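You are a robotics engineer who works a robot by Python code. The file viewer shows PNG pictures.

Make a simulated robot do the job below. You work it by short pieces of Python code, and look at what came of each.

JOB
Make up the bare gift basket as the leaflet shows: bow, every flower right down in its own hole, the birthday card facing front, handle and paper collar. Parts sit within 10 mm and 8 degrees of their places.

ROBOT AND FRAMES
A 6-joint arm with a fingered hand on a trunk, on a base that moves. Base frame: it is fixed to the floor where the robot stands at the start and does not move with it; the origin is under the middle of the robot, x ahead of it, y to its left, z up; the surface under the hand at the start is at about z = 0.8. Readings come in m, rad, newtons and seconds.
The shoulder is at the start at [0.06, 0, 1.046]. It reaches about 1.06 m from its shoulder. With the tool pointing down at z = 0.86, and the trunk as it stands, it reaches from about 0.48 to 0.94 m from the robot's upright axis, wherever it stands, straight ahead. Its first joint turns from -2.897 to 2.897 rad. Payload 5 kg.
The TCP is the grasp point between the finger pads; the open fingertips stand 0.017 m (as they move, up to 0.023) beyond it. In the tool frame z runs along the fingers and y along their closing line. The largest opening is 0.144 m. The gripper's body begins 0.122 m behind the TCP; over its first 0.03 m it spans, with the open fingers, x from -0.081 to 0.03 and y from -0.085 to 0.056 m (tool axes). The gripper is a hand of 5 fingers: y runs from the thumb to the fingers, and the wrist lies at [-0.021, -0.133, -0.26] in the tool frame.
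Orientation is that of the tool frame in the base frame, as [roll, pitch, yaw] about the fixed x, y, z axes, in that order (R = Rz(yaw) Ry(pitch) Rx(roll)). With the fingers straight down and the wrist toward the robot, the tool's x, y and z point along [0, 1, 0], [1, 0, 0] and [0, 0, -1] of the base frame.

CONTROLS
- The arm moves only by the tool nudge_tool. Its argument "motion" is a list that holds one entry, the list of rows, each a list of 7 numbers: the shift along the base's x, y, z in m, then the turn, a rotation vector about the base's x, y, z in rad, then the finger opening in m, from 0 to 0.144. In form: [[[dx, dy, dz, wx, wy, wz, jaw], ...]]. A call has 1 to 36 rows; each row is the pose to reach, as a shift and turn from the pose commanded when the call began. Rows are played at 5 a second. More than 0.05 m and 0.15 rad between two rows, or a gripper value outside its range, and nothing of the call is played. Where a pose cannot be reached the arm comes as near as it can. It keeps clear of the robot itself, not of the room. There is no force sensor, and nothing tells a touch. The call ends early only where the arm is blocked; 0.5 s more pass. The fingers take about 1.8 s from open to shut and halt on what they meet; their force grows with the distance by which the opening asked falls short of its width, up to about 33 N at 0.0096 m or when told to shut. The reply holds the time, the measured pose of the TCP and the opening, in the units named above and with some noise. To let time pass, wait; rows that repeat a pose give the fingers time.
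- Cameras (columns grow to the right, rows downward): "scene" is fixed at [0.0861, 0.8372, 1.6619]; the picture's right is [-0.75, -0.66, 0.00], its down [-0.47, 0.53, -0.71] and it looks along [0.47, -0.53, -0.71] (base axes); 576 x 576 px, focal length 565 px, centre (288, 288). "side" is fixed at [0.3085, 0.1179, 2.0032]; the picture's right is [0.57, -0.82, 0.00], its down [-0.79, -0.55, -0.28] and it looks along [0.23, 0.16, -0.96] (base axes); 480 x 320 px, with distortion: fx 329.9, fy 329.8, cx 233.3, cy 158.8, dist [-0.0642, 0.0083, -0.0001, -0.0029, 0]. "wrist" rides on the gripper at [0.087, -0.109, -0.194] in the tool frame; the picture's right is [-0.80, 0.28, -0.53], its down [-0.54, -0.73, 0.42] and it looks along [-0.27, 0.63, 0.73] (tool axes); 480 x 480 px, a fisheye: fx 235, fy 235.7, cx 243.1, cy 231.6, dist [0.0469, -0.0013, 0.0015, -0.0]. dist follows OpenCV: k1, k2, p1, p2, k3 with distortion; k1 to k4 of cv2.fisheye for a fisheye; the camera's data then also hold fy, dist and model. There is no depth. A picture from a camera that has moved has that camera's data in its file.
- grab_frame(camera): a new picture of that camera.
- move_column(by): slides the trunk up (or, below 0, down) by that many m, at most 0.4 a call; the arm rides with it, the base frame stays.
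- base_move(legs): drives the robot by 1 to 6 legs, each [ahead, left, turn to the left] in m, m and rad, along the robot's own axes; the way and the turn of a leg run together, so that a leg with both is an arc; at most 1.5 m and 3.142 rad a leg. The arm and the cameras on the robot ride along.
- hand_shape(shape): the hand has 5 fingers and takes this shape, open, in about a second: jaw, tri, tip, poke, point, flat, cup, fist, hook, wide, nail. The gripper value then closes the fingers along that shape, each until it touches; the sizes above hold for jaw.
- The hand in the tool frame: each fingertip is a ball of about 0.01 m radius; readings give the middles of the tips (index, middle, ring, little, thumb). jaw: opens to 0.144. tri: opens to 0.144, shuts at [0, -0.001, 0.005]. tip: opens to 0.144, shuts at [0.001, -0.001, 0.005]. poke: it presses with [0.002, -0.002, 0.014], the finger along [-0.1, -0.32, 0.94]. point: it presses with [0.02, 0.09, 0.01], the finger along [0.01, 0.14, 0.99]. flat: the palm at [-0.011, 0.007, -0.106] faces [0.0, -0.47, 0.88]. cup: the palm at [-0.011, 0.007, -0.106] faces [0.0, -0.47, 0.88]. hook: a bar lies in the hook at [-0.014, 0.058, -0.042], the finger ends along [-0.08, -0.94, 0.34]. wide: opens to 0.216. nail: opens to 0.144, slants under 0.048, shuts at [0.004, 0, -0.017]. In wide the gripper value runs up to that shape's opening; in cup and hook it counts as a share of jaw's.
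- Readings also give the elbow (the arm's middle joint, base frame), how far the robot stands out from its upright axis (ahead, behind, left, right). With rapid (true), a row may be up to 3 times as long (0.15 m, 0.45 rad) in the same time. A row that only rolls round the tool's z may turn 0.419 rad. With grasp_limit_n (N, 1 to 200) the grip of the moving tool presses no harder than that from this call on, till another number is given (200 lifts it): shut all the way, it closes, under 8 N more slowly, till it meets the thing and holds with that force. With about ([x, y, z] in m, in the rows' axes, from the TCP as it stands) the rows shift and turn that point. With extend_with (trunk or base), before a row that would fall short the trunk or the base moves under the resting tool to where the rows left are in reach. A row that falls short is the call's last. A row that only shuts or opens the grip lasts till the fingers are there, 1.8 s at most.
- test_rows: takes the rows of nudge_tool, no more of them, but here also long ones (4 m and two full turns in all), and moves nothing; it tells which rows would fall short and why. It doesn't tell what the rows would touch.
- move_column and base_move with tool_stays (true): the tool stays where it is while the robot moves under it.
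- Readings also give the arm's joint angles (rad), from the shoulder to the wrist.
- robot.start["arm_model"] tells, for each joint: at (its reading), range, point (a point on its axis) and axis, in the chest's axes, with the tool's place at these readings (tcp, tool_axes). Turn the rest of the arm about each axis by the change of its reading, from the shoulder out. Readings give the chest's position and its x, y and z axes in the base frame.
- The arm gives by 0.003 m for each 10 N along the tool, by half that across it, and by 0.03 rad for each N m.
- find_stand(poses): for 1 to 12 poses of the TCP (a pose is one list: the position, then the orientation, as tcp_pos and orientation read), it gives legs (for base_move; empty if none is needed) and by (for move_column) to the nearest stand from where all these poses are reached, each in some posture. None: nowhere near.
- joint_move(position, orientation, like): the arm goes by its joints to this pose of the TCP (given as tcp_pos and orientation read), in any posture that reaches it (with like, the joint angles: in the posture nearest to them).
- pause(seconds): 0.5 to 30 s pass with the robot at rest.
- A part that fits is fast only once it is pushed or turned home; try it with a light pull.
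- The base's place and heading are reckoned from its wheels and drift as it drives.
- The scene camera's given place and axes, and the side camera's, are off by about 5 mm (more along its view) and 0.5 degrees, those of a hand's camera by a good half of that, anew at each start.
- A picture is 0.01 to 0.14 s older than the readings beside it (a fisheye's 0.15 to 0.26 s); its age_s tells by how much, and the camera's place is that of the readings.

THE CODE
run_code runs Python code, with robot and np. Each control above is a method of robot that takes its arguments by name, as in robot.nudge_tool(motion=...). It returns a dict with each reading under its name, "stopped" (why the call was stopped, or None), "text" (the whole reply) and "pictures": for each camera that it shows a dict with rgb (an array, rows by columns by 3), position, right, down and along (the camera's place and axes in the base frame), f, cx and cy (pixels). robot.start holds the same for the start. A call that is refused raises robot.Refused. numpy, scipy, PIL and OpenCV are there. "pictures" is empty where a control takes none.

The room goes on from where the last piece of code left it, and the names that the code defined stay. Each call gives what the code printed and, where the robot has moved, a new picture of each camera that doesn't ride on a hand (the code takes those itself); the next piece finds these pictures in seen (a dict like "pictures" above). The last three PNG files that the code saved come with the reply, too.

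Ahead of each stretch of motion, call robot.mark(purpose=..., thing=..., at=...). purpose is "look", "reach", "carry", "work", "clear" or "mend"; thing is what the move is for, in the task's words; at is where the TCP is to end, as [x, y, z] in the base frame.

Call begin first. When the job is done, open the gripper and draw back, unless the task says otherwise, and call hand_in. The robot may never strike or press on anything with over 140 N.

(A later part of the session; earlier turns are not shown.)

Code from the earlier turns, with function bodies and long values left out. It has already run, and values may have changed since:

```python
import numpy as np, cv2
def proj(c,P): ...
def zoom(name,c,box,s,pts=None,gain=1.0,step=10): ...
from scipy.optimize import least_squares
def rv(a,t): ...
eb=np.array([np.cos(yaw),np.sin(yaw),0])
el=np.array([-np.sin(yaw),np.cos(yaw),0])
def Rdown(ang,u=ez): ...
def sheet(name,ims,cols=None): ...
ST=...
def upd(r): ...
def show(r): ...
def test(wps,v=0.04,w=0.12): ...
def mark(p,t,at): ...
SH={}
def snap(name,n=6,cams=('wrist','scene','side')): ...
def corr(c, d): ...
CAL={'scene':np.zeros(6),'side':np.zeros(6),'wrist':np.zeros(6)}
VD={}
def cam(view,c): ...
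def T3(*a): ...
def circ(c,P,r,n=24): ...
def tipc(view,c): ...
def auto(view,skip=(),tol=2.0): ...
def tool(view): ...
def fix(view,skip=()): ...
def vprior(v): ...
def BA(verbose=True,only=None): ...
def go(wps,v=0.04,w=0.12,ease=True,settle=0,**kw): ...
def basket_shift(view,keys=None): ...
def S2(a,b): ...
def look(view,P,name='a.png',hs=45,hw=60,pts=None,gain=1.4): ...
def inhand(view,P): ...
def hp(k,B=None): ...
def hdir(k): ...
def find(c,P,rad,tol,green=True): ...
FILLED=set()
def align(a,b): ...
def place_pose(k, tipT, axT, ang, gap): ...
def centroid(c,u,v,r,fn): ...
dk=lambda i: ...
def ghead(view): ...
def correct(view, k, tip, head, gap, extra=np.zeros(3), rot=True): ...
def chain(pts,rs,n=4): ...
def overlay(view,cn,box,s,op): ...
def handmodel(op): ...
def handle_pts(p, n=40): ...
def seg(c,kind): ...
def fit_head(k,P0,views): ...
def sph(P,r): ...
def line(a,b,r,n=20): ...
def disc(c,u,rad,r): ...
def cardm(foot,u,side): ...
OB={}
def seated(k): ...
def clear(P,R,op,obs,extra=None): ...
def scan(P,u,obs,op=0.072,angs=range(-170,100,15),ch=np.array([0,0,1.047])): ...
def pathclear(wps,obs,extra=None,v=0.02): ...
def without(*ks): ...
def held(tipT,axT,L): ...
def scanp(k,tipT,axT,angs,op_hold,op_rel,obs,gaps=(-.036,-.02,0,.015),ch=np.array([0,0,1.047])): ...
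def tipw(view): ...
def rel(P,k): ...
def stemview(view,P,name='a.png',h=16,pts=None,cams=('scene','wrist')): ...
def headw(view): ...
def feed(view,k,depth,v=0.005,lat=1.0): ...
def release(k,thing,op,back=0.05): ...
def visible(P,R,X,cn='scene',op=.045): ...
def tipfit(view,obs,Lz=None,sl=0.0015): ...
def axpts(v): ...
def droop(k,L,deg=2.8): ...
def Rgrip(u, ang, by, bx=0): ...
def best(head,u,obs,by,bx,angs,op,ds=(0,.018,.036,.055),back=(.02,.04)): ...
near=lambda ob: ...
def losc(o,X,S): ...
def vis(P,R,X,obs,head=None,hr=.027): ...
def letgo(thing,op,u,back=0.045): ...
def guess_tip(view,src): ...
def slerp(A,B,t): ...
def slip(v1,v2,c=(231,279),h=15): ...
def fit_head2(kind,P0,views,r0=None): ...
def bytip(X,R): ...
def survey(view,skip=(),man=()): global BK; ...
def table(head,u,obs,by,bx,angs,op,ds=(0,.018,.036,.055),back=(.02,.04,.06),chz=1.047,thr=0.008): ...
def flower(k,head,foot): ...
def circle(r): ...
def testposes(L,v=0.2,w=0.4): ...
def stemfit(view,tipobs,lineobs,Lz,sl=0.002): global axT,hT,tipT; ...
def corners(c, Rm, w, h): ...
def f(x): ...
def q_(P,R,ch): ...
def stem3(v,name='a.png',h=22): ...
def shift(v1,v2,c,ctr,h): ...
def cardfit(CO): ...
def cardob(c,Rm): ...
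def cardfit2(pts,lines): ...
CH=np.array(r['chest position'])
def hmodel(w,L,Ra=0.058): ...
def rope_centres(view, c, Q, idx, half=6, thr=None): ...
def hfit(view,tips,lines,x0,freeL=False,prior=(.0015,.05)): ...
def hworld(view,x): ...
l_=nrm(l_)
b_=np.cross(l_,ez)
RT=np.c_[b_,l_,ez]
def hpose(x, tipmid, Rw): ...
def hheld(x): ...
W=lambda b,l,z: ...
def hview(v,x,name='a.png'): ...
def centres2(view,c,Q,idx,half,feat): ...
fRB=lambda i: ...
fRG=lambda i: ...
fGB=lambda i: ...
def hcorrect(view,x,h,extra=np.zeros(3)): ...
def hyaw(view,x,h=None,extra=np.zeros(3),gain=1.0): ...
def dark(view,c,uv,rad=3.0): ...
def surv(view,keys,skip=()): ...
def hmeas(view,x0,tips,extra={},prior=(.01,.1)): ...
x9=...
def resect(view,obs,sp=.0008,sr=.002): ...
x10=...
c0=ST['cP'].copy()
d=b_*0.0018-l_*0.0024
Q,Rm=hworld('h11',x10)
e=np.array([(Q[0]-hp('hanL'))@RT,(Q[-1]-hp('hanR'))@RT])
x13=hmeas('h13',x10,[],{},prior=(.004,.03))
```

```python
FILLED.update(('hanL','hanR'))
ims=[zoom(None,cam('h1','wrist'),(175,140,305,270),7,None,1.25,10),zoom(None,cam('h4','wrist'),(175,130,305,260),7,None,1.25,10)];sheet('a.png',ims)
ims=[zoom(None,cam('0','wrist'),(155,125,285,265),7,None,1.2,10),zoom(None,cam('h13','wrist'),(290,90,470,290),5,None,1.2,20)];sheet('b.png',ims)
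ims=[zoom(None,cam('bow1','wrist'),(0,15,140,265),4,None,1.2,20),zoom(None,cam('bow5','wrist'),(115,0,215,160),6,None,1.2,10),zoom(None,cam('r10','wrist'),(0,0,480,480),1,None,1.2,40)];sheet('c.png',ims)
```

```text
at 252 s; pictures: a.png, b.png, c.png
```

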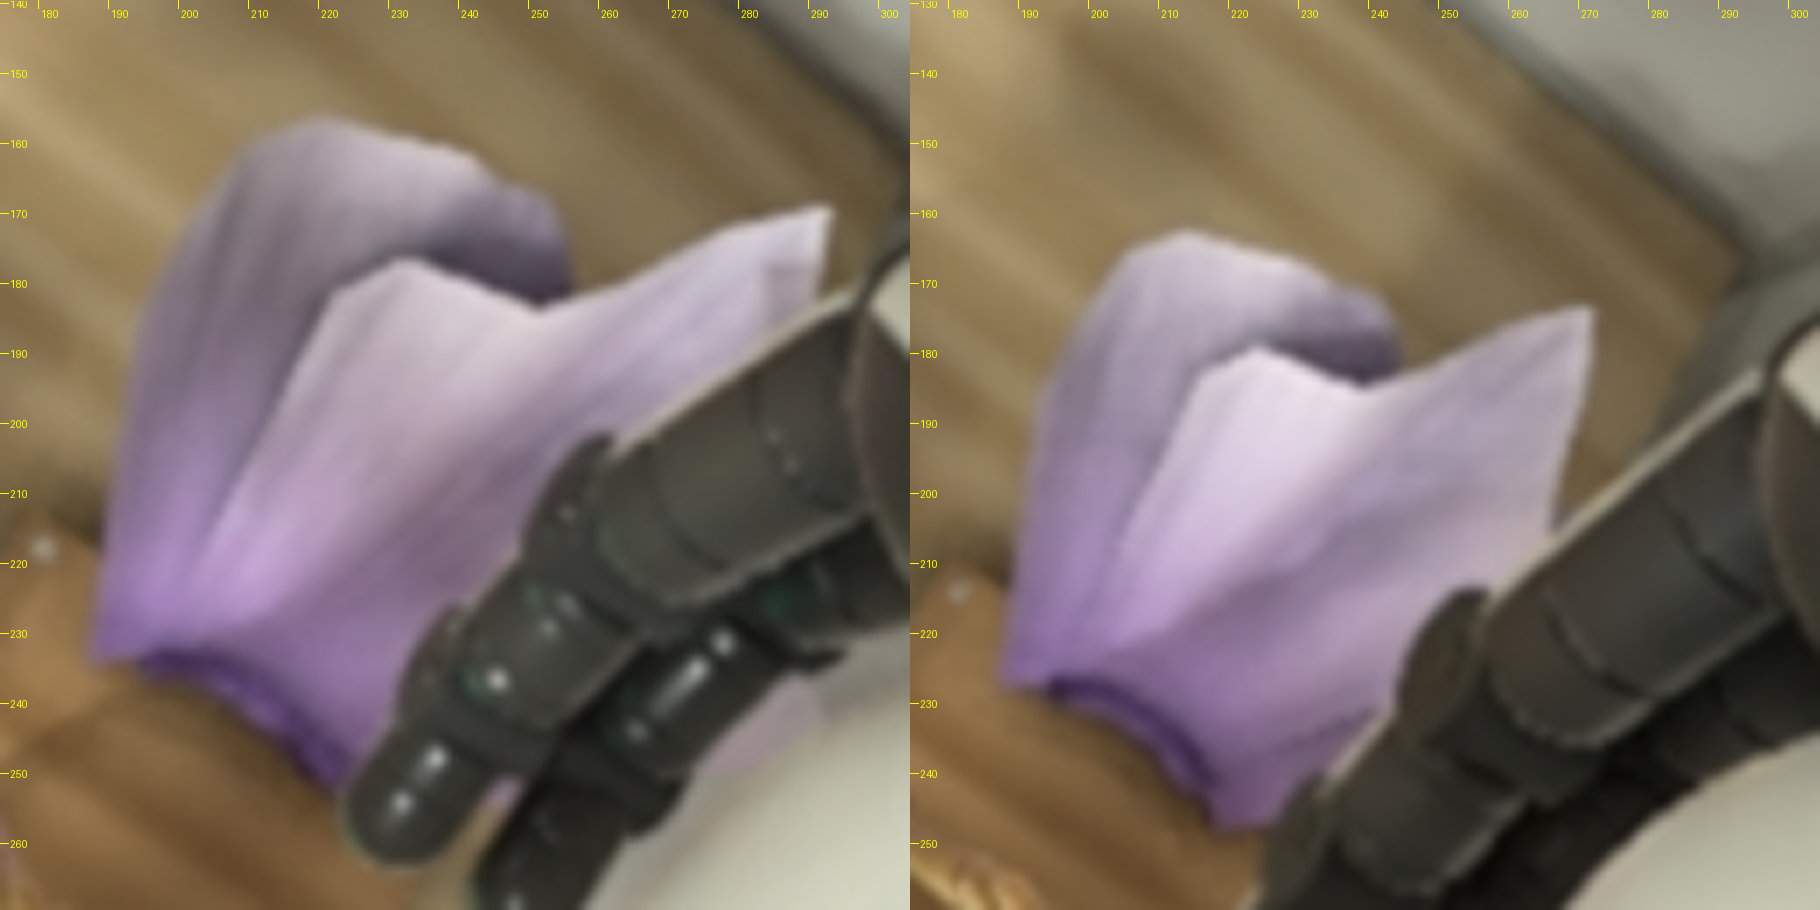

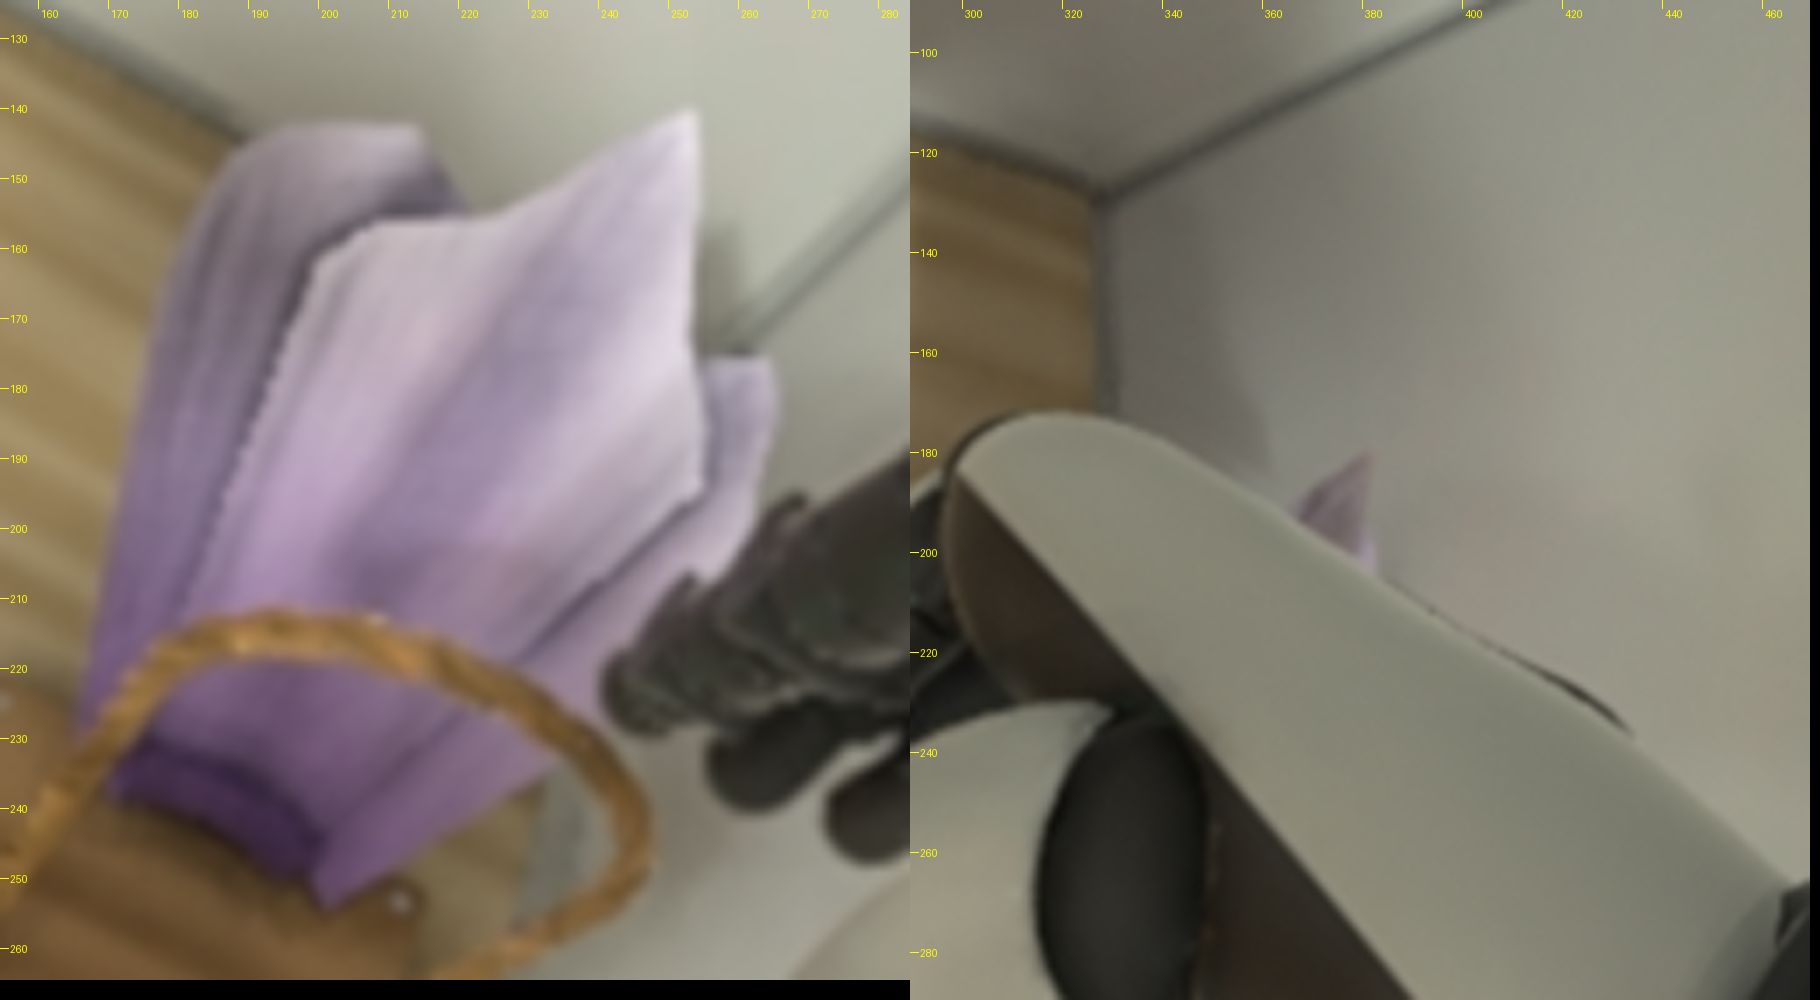

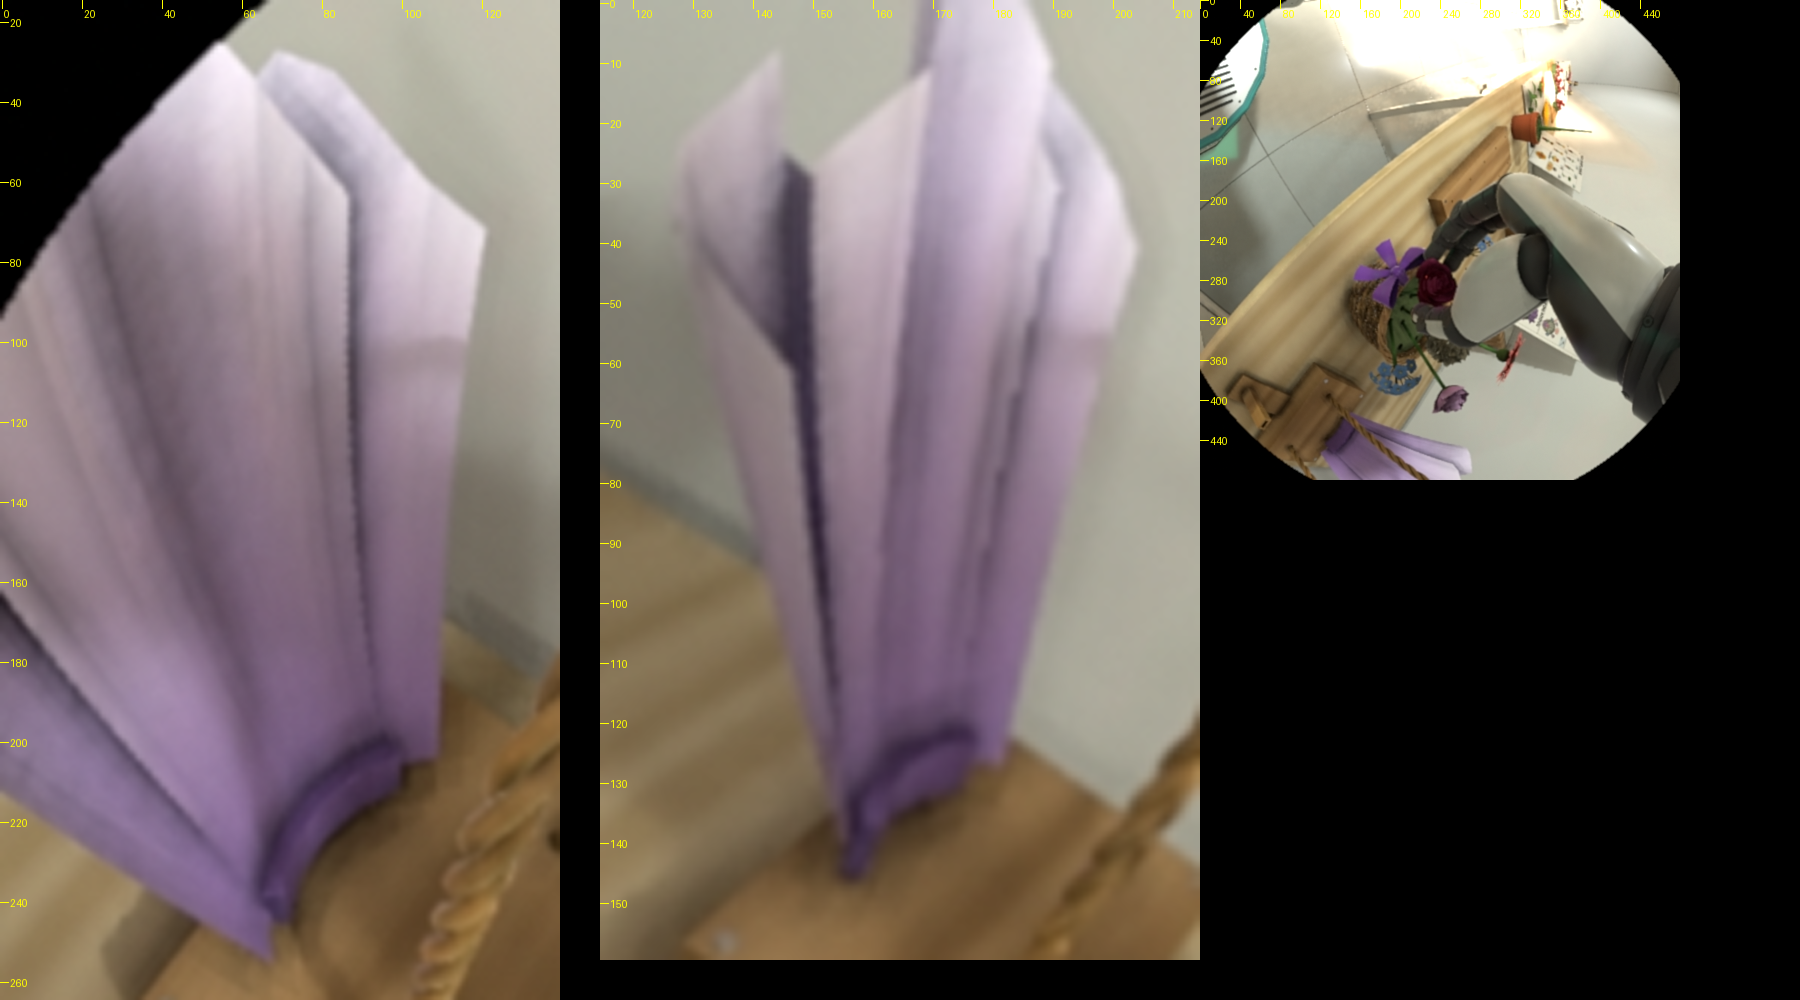

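```python
FE={'T':[('0','scene',351.7,89.5),('r10','side',393.3,172),('0','wrist',253.3,140.3),('h1','wrist',293,169),('h4','wrist',271.8,173.3),('h13','wrist',381.5,180)],
'NL':[('h1','wrist',251.5,183.8),('h4','wrist',239.5,185),('0','wrist',224,155.8),('r10','side',376,181.3)],
'L1':[('h1','wrist',232,176.3),('h4','wrist',224.3,179),('0','wrist',208.5,156.2),('r10','side',363,179)],
'L0':[('h1','wrist',222,182),('h4','wrist',215.7,183.7),('0','wrist',199.5,162),('bow5','wrist',150,28.5),('0','scene',350.8,128)],
'R0':[('0','wrist',254.5,195),('bow1','wrist',86.5,63),('bow5','wrist',191,31),('0','scene',379.5,114.5),('r10','side',396,198)],
'NR':[('0','wrist',253,173),('r10','side',392.5,190),('bow1','wrist',55,25)],
'LT':[('0','scene',343.7,119.8),('bow5','wrist',144.3,8),('0','wrist',214,142.5),('h1','wrist',242,161.5),('h4','wrist',231,167)],
'LI':[('h1','wrist',253,167),('h4','wrist',241.5,171.5),('r10','side',374,173)],
'LS':[('h1','wrist',220.5,156),('h4','wrist',214,162.3),('r10','side',357,169.8),('0','wrist',196,142.3)],
'RT':[('0','wrist',264,175.7),('r10','side',403.5,187.3),('bow1','wrist',82,32)],
'RI':[('bow1','wrist',69,27),('0','scene',370,99.3),('r10','side',397,187.5)],
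'RC':[('bow1','wrist',120.7,72),('bow5','wrist',204,41),('0','scene',392.5,114.8),('r10','side',403.7,210.7)],
'BL':[('h1','wrist',187,234),('h4','wrist',187.3,227.3),('bow1','wrist',67.3,255),('r10','side',338,211.3)],
'BR':[('h4','wrist',218,248),('0','wrist',201,254.3),('bow1','wrist',109,204),('bow5','wrist',181.5,127),('r10','side',361.8,224)],
'bandL':[('0','wrist',170,238),('bow1','wrist',71,245),('bow5','wrist',156.5,146),('h4','wrist',194,229)],
'bandR':[('0','wrist',199,251),('bow1','wrist',100,209),('bow5','wrist',177,129)]}
F3={}
for a,o in FE.items():
    F3[a],e=T3(*o);print(a,F3[a],e)
```

```text
T [ 0.7578 -0.1357  1.0915] [0.0005, 0.001, 0.0005, 0.001, 0.0012, 0.0026]
NL [ 0.72   -0.1121  1.0536] [0.0014, 0.0009, 0.0027, 0.0039]
L1 [ 0.7167 -0.0859  1.0326] [0.0003, 0.0015, 0.0018, 0.0025]
L0 [ 0.7042 -0.0793  1.0324] [0.0047, 0.0032, 0.0089, 0.006, 0.0109]
R0 [ 0.7231 -0.202   1.0189] [0.0008, 0.0003, 0.0009, 0.0019, 0.0034]
NR [ 0.7251 -0.1673  1.0601] [0.0041, 0.001, 0.005]
LT [ 0.7346 -0.0809  1.0518] [0.0017, 0.0009, 0.0005, 0.0008, 0.0013]
LI [ 0.7423 -0.099   1.0509] [0.0011, 0.001, 0.0005]
LS [ 0.7279 -0.0536  1.0346] [0.0007, 0.0014, 0.0012, 0.0004]
RT [ 0.7519 -0.1997  1.045 ] [0.0045, 0.006, 0.0103]
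RI [ 0.7374 -0.1803  1.0567] [0.0042, 0.0016, 0.0045]
RC [ 0.7111 -0.2439  1.0039] [0.0007, 0.0003, 0.0008, 0.0001]
BL [ 0.6337 -0.1016  0.861 ] [0.0011, 0.0014, 0.0017, 0.0015]
BR [ 0.6466 -0.1951  0.8495] [0.0014, 0.0003, 0.0004, 0.0003, 0.0011]
bandL [ 0.6453 -0.1177  0.8398] [0.0009, 0.0013, 0.0008, 0.0003]
bandR [ 0.6518 -0.1862  0.8447] [0.0031, 0.0032, 0.0018]
at 252 s; pictures: none, as the robot has not moved
```

```python
def sheetpts(a,b,c,n=9):
    return np.array([[*(a+(b-a)*i/n+(c-a)*j/n),.002] for i in range(n+1) for j in range(n+1-i)])
BC=.5*(F3['BL']+F3['BR'])+eb*.018;BC[2]=.85
fan=[('BL','LS','LT'),('BL','LT','LI'),('BL','L1','NL'),('BL','NL',None),(None,'NL','T'),(None,'T','NR'),(None,'NR','R0'),('BR',None,'R0'),('BR','RI','RT'),('BR','RT','RC')]
COL=np.vstack([sheetpts(*[BC if a is None else F3[a] for a in t_],14) for t_ in fan]);OB['collar']=COL
Qh=hworld('h13',x10)[0]+[0,0,.002];OB['handle']=np.c_[Qh,np.full(len(Qh),.005)]
RG=rv(el,np.radians(20))@Rdown(0.5);PG=np.array([.729,-.1395,1.036])
print([clear(PG-RG[:,2]*d,RG,.06,OB) for d in(0,.02,.04,.06,.08,.1)]);print(q_(PG,RG,CH),q_(PG-RG[:,2]*.11,RG,CH))
R0=ST['cR'];zt=R0[:,2];c0=ST['cP']
w1=(c0-zt*0.06,None,None);w2=(np.array([.68,-.04,1.165]),slerp(R0,RG,.6),None);w3=(PG-RG[:,2]*0.115+[-.005,.01,0],RG,None);w4=(PG-RG[:,2]*0.075,RG,None)
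j=ST['jaw'];ST['jaw']=0.06
pathclear([w1,w2,w3,w4],{'h':OB['handle']});pathclear([w1,w2,w3,w4],without('handle'));t=test([w1,w2,w3,w4]);ST['jaw']=j
```

```text
[(np.float64(0.012775012062246472), 'collar'), (np.float64(0.02219701570964904), 'collar'), (np.float64(0.02380788945114362), 'collar'), (np.float64(0.02282148498944732), 'collar'), (np.float64(0.024441574974858292), 'collar'), (np.float64(0.03536497605220689), 'collar')]
[ 0.26  0.68  1.17 -0.2   1.2  -0.77] e0 [ 0.24  0.82  0.68 -0.38  1.63 -0.86] e0
min clearance 0.0124 h at 0 / 19 [0.5849 0.0851 1.1174]
min clearance 0.023 collar at 18 / 19 [ 0.7544 -0.1363  1.1065]
11 every row is in reach
fingertips at the last pose, as now bent (base frame): [[0.753, -0.123, 1.101], [0.757, -0.147, 1.1], [0.783, -0.167, 1.196], [0.787, -0.184, 1.203], [0.744, -0.137, 1.107]]
at 252 s; pictures: scene, side
```

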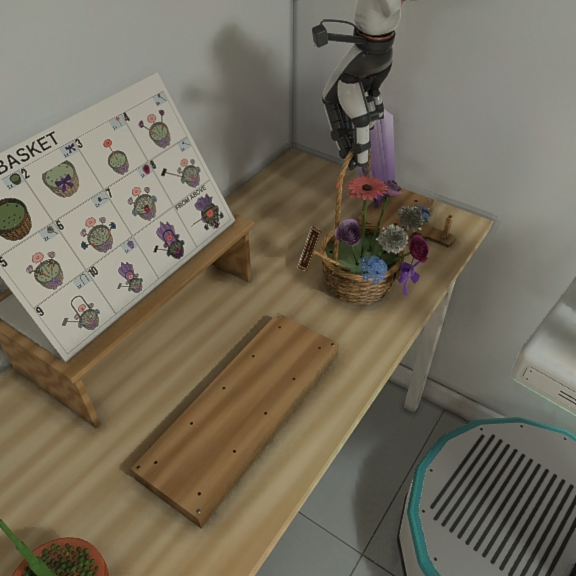

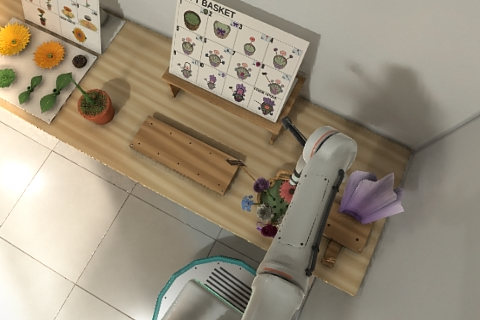

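```python
letgo('handle',0.062,-zt)
mark('clear','handle',w1[0]);go([w1],v=0.022,ease=False,settle=1)
snap('h14',n=8);resect('h14',[(hp(a),dark('h14','wrist',proj(cam('h14','wrist'),hp(a)))) for a in('colL','colR')])
Qn=.5*(hp('hanL')+hp('hanR'))+[0,0,.2734-.0313]+hmodel(.0553,.2734)@RT.T;pts=list(Qn[::4])
ims=[zoom(None,cam('h14','scene'),(318,110,408,280),6,pts,1.5,10),zoom(None,cam('h14','wrist'),(140,225,270,325),9,pts,1.5,10)];sheet('a.png',ims)
```

```text
t 253.6 stop None tcp [0.5746 0.0889 1.1017] dP [-1.8503  0.7604  1.1447] dR [-0.5363  6.0466  0.7605] open 0.0617 q [-0.138, 0.227, 0.0, 1.663, -0.476, 1.332, 0.18] ch 1.1506
t 254.9 stop None tcp [0.6006 0.0796 1.1542] dP [-2.2874  1.1425  0.6604] dR [-2.2062  4.5636 -0.206 ] open 0.062 q [-0.113, 0.272, 0.0, 1.473, -0.532, 1.51, 0.075] ch 1.1506
VD [ 1.1 -0.   0.2 -0.   4.2  0. ] res px [ 0.11 -0.24  0.09  0.24]
at 255 s; pictures: scene, side
```

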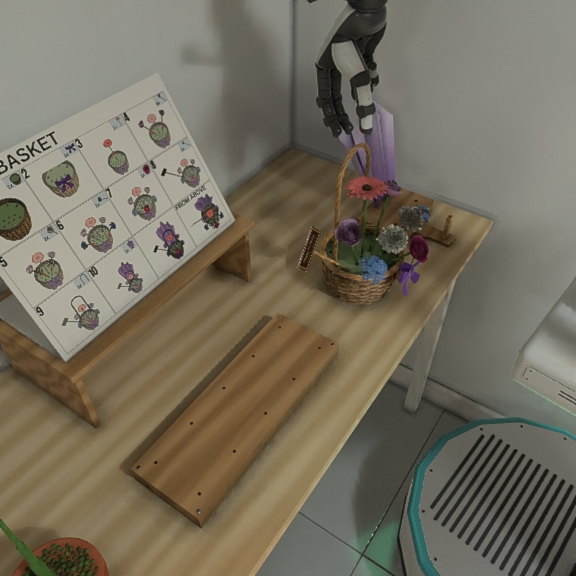

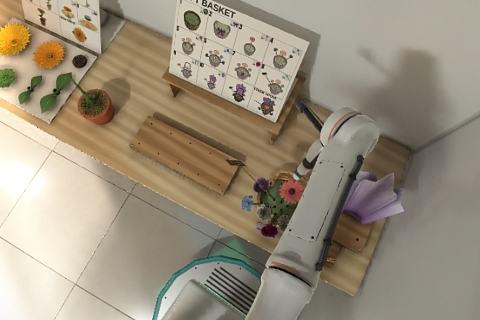

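View /workdir/runs/start0/a.png

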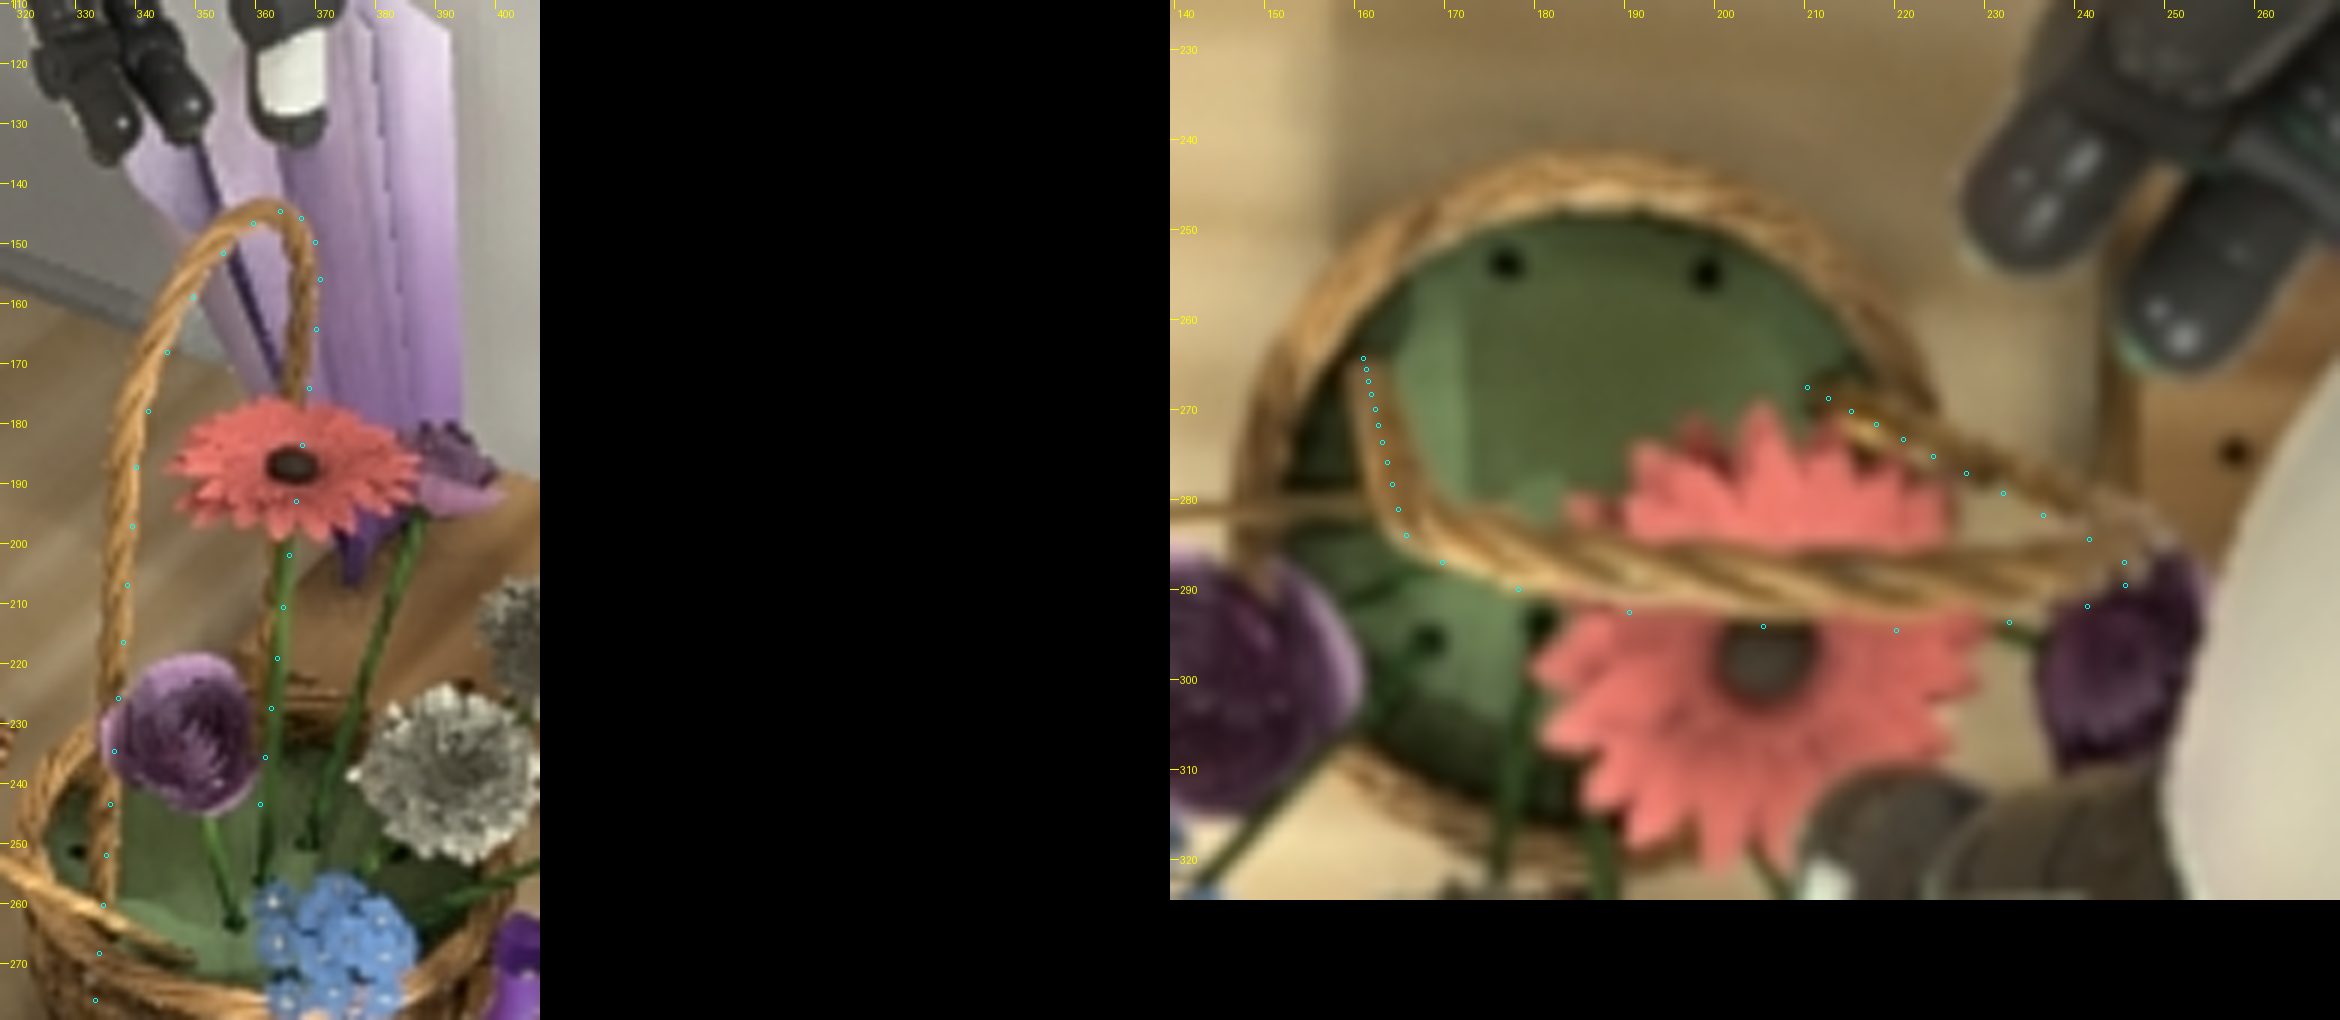

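```python
Qh=Qn+np.outer((Qn[:,2]-.845)*.02,b_);OB['handle']=np.c_[Qh,np.full(len(Qh),.005)]
mark('reach','paper collar',PG);go([w2,w3,w4],v=0.035,w=0.1,settle=2)
snap('l1',n=6)
pts=list(F3.values())
ims=[zoom(None,cam('l1','wrist'),(140,190,290,340),6,pts,1.2,10),zoom(None,cam('l1','scene'),(315,50,415,220),5,pts,1.3,10)];sheet('a.png',ims)
```

```text
t 257.9 stop None tcp [ 0.7541 -0.1342  1.1072] dP [-0.3492  2.085   0.7231] dR [-0.1882  1.5276 -2.6558] open 0.062 q [0.241, 0.74, 0.0, 0.89, -0.307, 1.464, -0.819] ch 1.1515
at 258 s; pictures: scene, side, a.png
```

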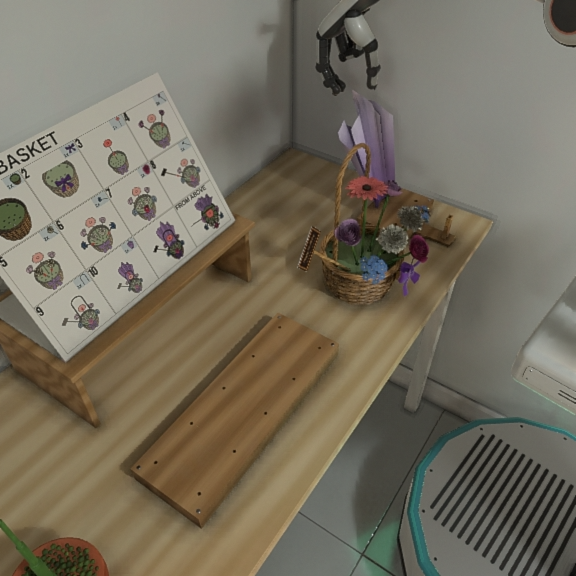

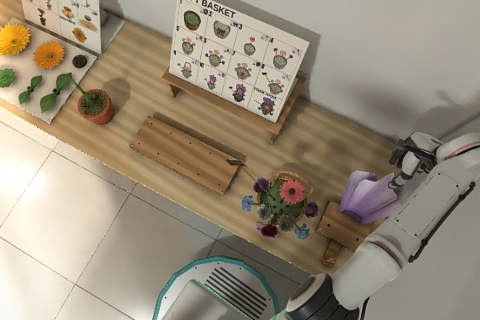

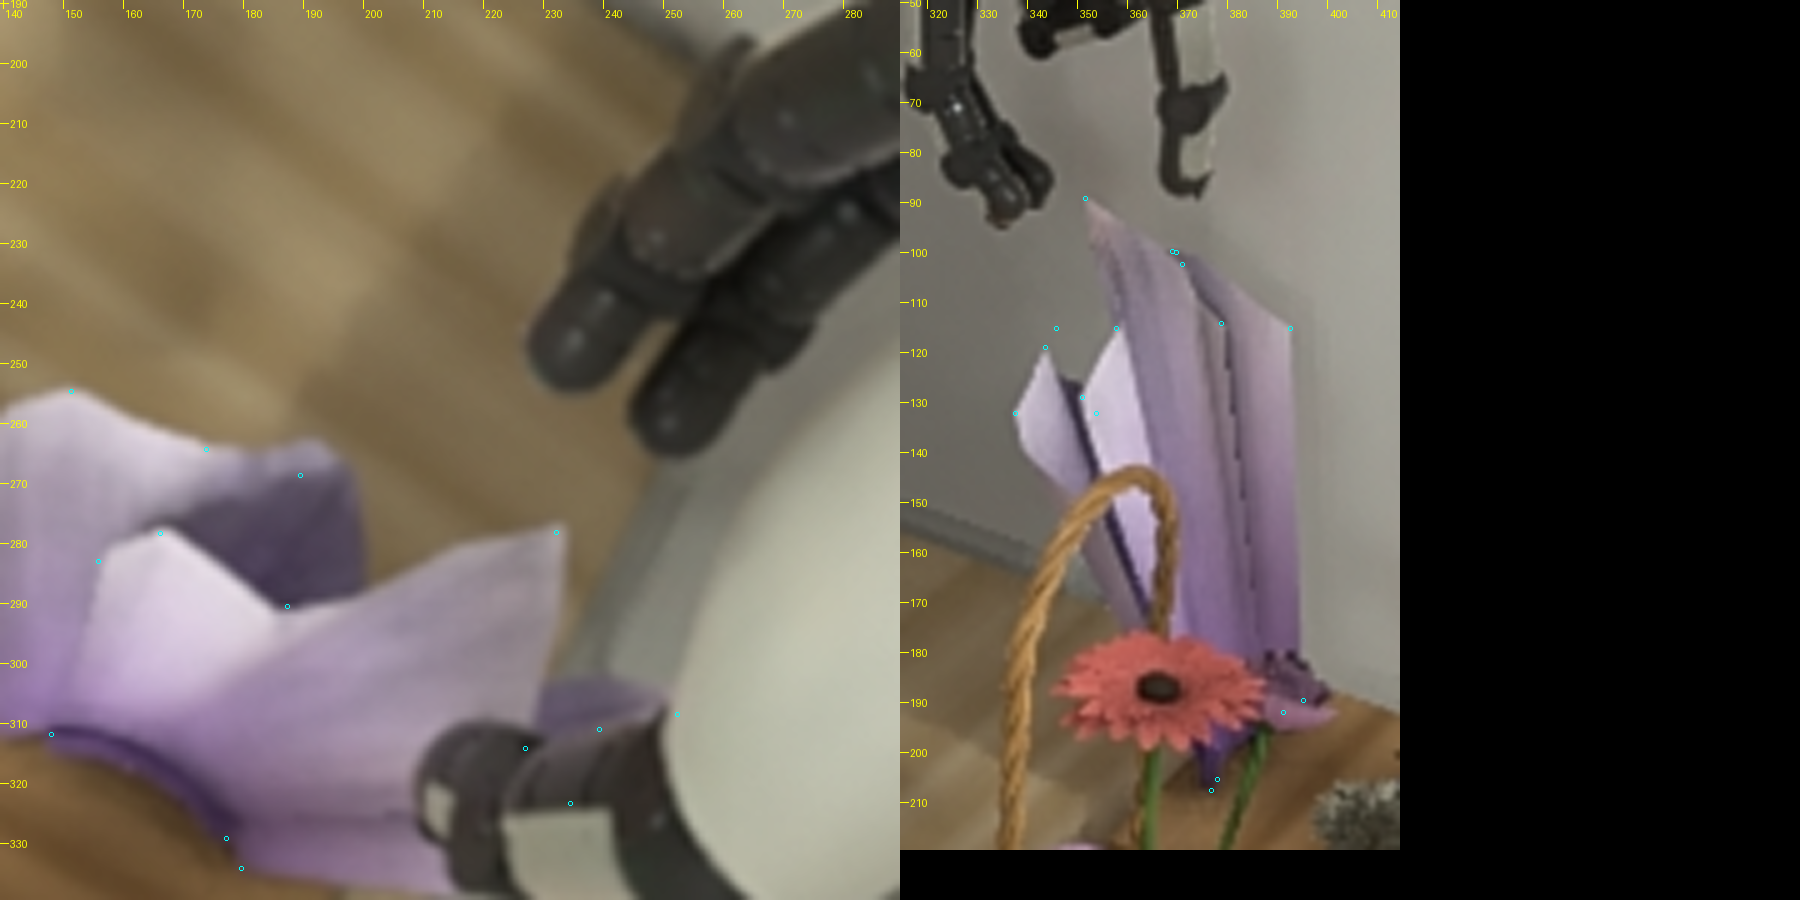

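```python
go([(PG+[0,-.001,0],RG,0.056)],v=0.015,settle=2)
snap('l2',n=6);shift('l1','l2','scene',(342,140),7);shift('l1','l2','scene',(387,150),8)
ims=[zoom(None,cam('l2','wrist'),(140,190,290,340),6,pts,1.2,10),zoom(None,cam('l2','scene'),(315,50,415,220),5,pts,1.3,10)];sheet('a.png',ims)
```

```text
t 259.8 stop None tcp [ 0.7268 -0.1403  1.0354] dP [-2.2  0.2 -0.6] dR [-0.1882  1.5276 -2.6558] open 0.0568 q [0.255, 0.672, 0.0, 1.178, -0.195, 1.197, -0.771] ch 1.1515
scene (342, 140) shift px [0.    0.125] 1.0
scene (387, 150) shift px [ 0.   -0.25] 0.99
at 260 s; pictures: scene, side, a.png
```

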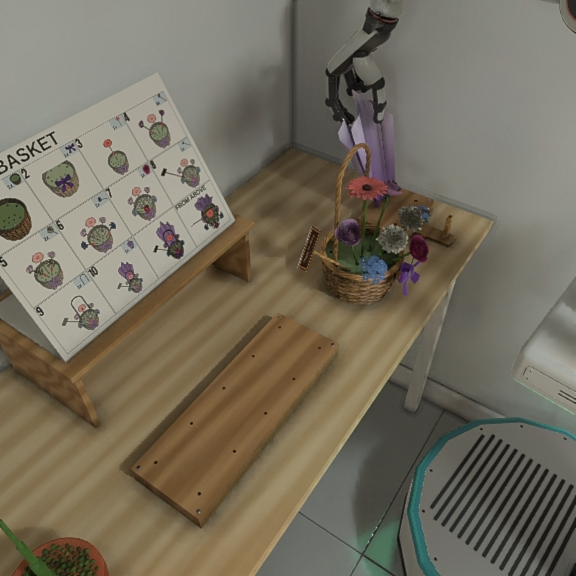

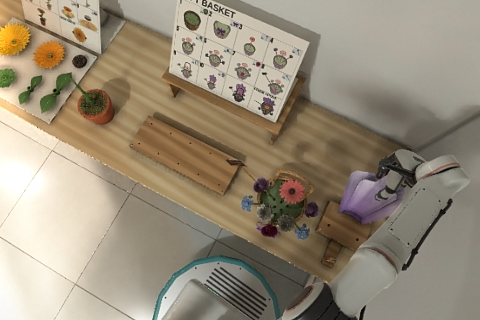

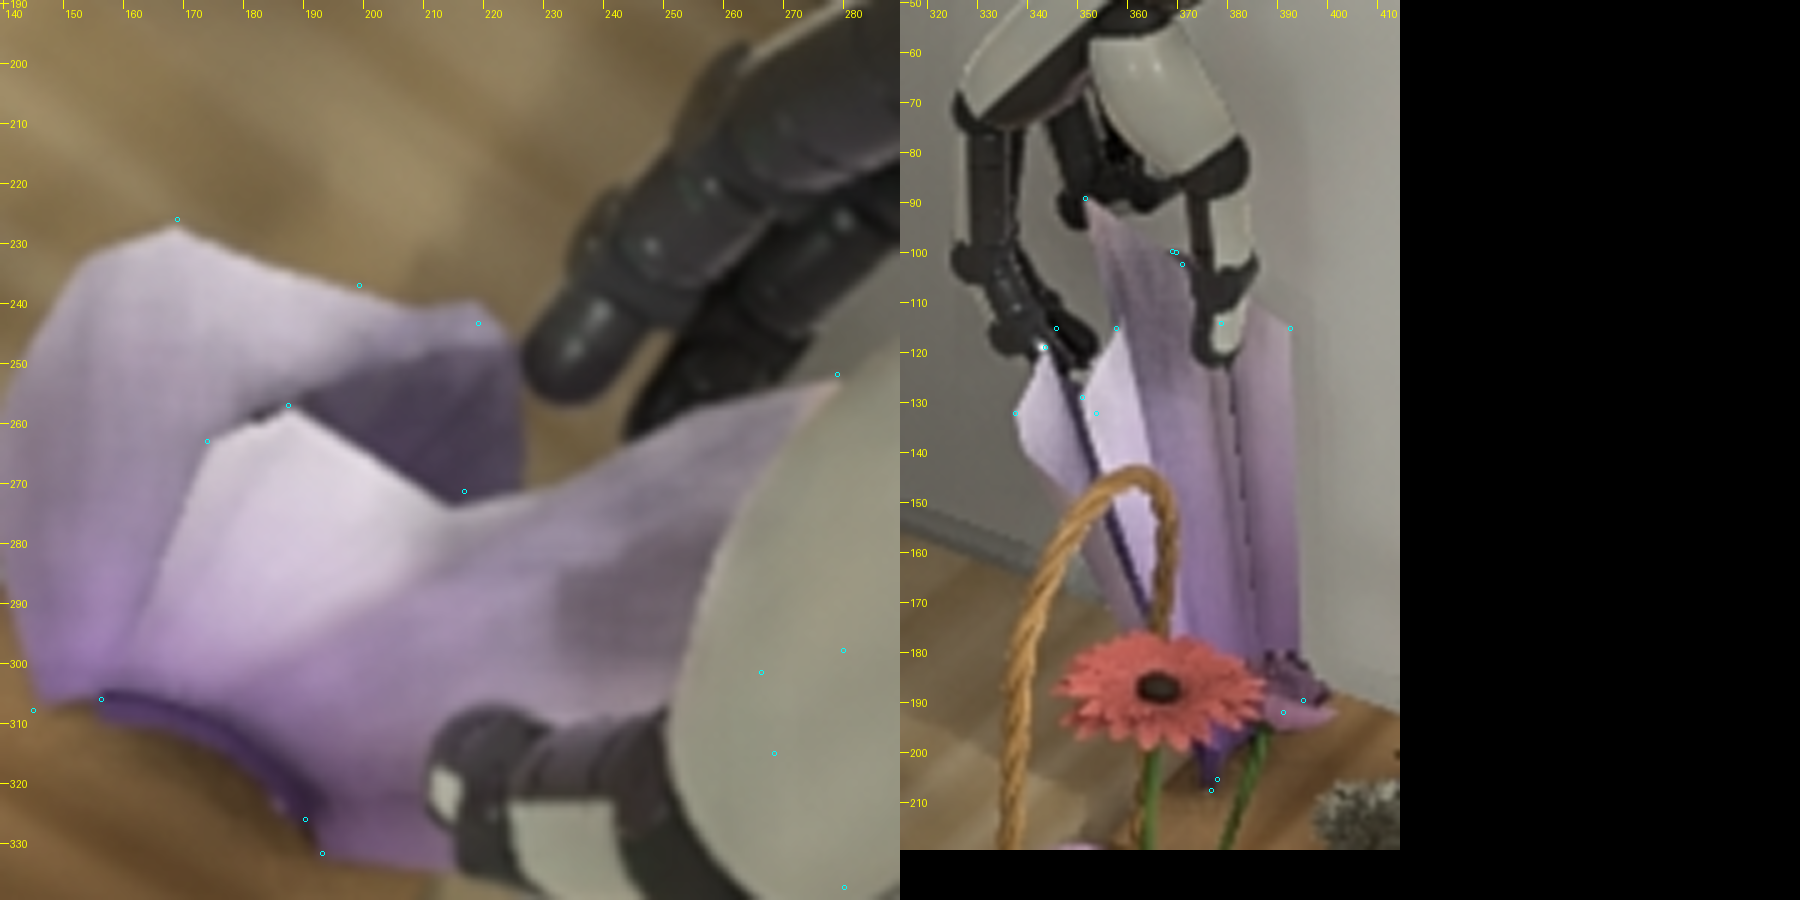

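```python
r=go([(None,None,0.0)],grasp_limit_n=7);print(r['fingertips'])
snap('l3',n=6);shift('l2','l3','scene',(342,140),7);shift('l2','l3','scene',(387,150),8);shift('l2','l3','wrist',(185,250),20);shift('l2','l3','wrist',(172,312),12)
ims=[zoom(None,cam('l3','wrist'),(140,190,290,340),6,pts,1.2,10),zoom(None,cam('l3','scene'),(315,50,415,220),5,pts,1.3,10)];sheet('a.png',ims)
```

```text
t 261.3 stop None tcp [ 0.7269 -0.1403  1.0355] dP [-2.1  0.2 -0.5] dR [-0.1882  1.5276 -2.6558] open 0.0331 q [0.255, 0.672, 0.0, 1.178, -0.195, 1.196, -0.77] ch 1.1515
[[0.0119, 0.0279, 0.0064], [-0.013, 0.0212, 0.0048], [-0.0364, -0.0098, -0.0788], [-0.0508, -0.0122, -0.0885], [-0.0001, -0.0304, 0.0045]]
scene (342, 140) shift px [3.875 0.625] 0.99
scene (387, 150) shift px [ 1.    -4.875] 0.97
wrist (185, 250) shift px [-5.  5.] 0.59
wrist (172, 312) shift px [-0.125  1.375] 1.0
at 262 s; pictures: scene, side, a.png
```

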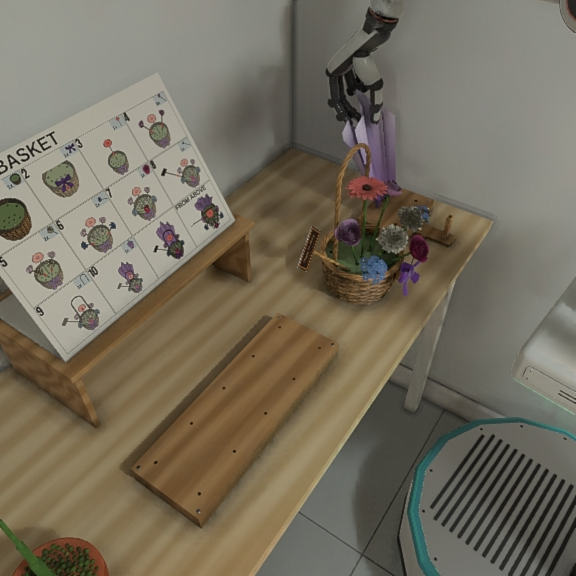

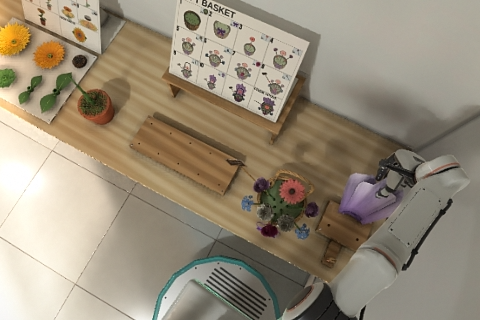

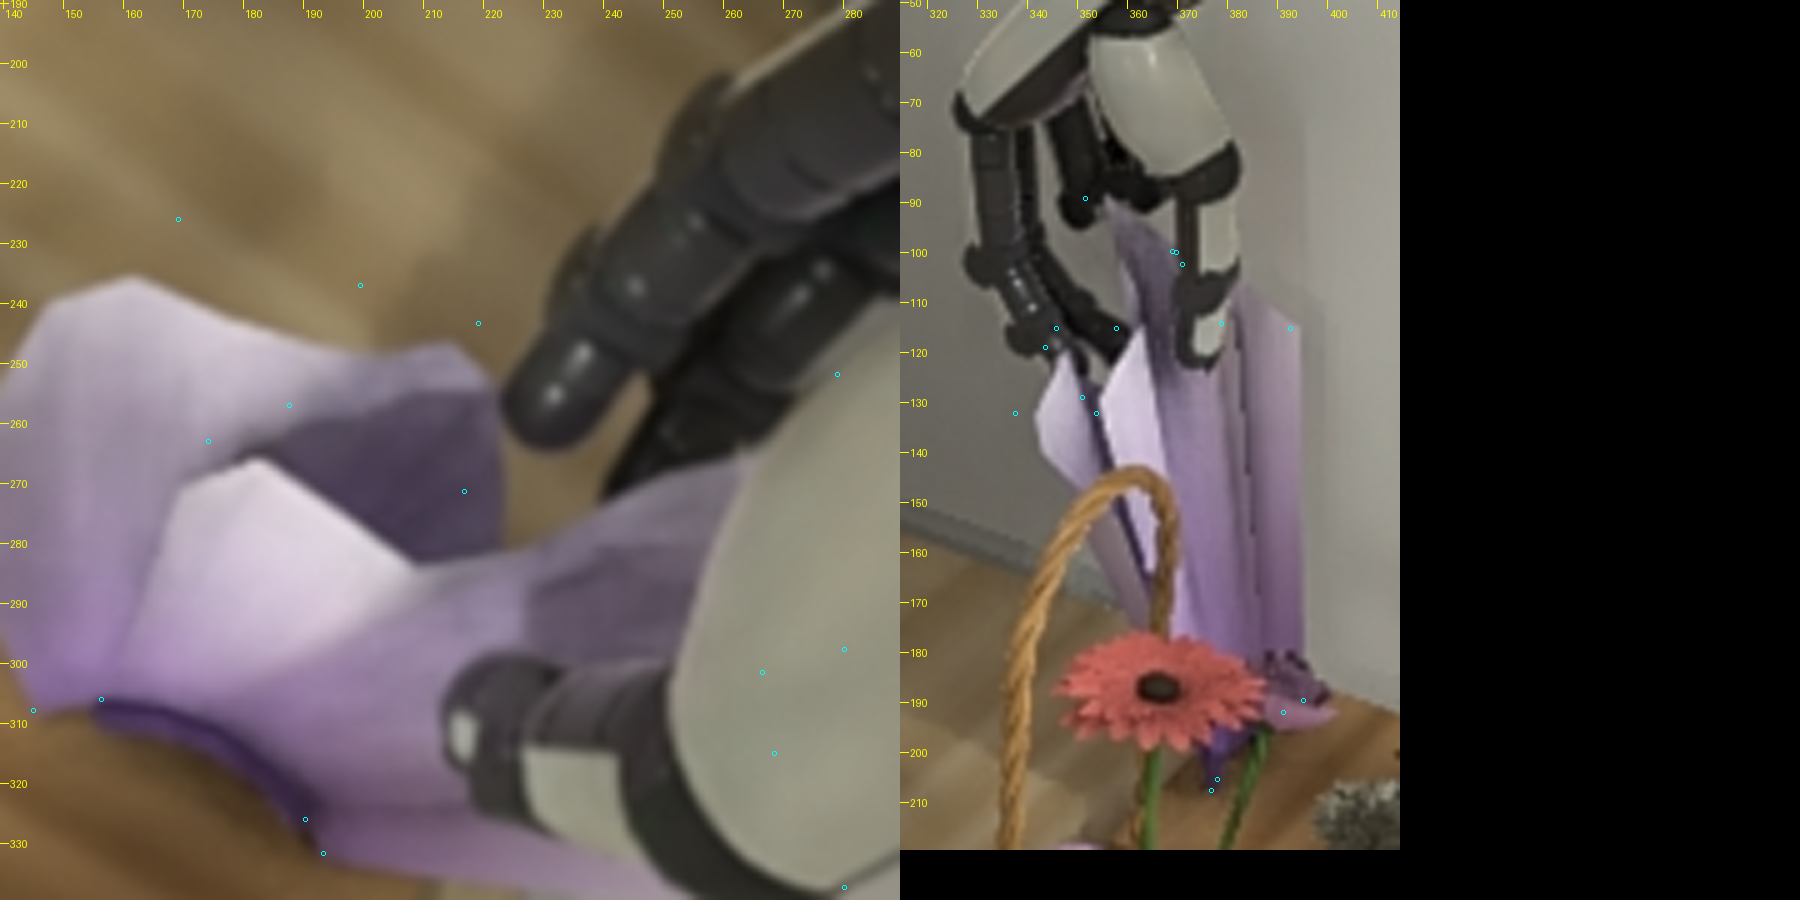

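```python
midc=.5*(hp('colL')+hp('colR'))
mark('carry','paper collar',midc+b_*.07+[0,0,.2])
r=go([(ST['cP']+[0,0,.018],None,None)],v=0.005,ease=False,settle=2,grasp_limit_n=9);print(r['fingertips'])
snap('l4',n=6);shift('l3','l4','wrist',(180,255),20);shift('l3','l4','wrist',(172,310),8)
ims=[zoom(None,cam('l4','wrist'),(140,215,260,340),7,None,1.2,10),zoom(None,cam('l4','scene'),(335,50,415,225),5,None,1.3,10)];sheet('a.png',ims)
```

```text
t 263.6 stop None tcp [ 0.727  -0.1385  1.0541] dP [-2.   2.   0.1] dR [-2.7673 -1.8398 -4.6626] open 0.0172 q [0.257, 0.658, 0.0, 1.155, -0.211, 1.237, -0.778] ch 1.1515
[[0.0119, 0.0256, 0.0063], [-0.0118, 0.0048, 0.0052], [-0.035, -0.0088, -0.089], [-0.0519, -0.0093, -0.0962], [0.0013, -0.0221, 0.0043]]
wrist (180, 255) shift px [ 0.5 -3. ] 0.99
wrist (172, 310) shift px [-0.75  -1.125] 0.99
at 264 s; pictures: scene, side, a.png
```

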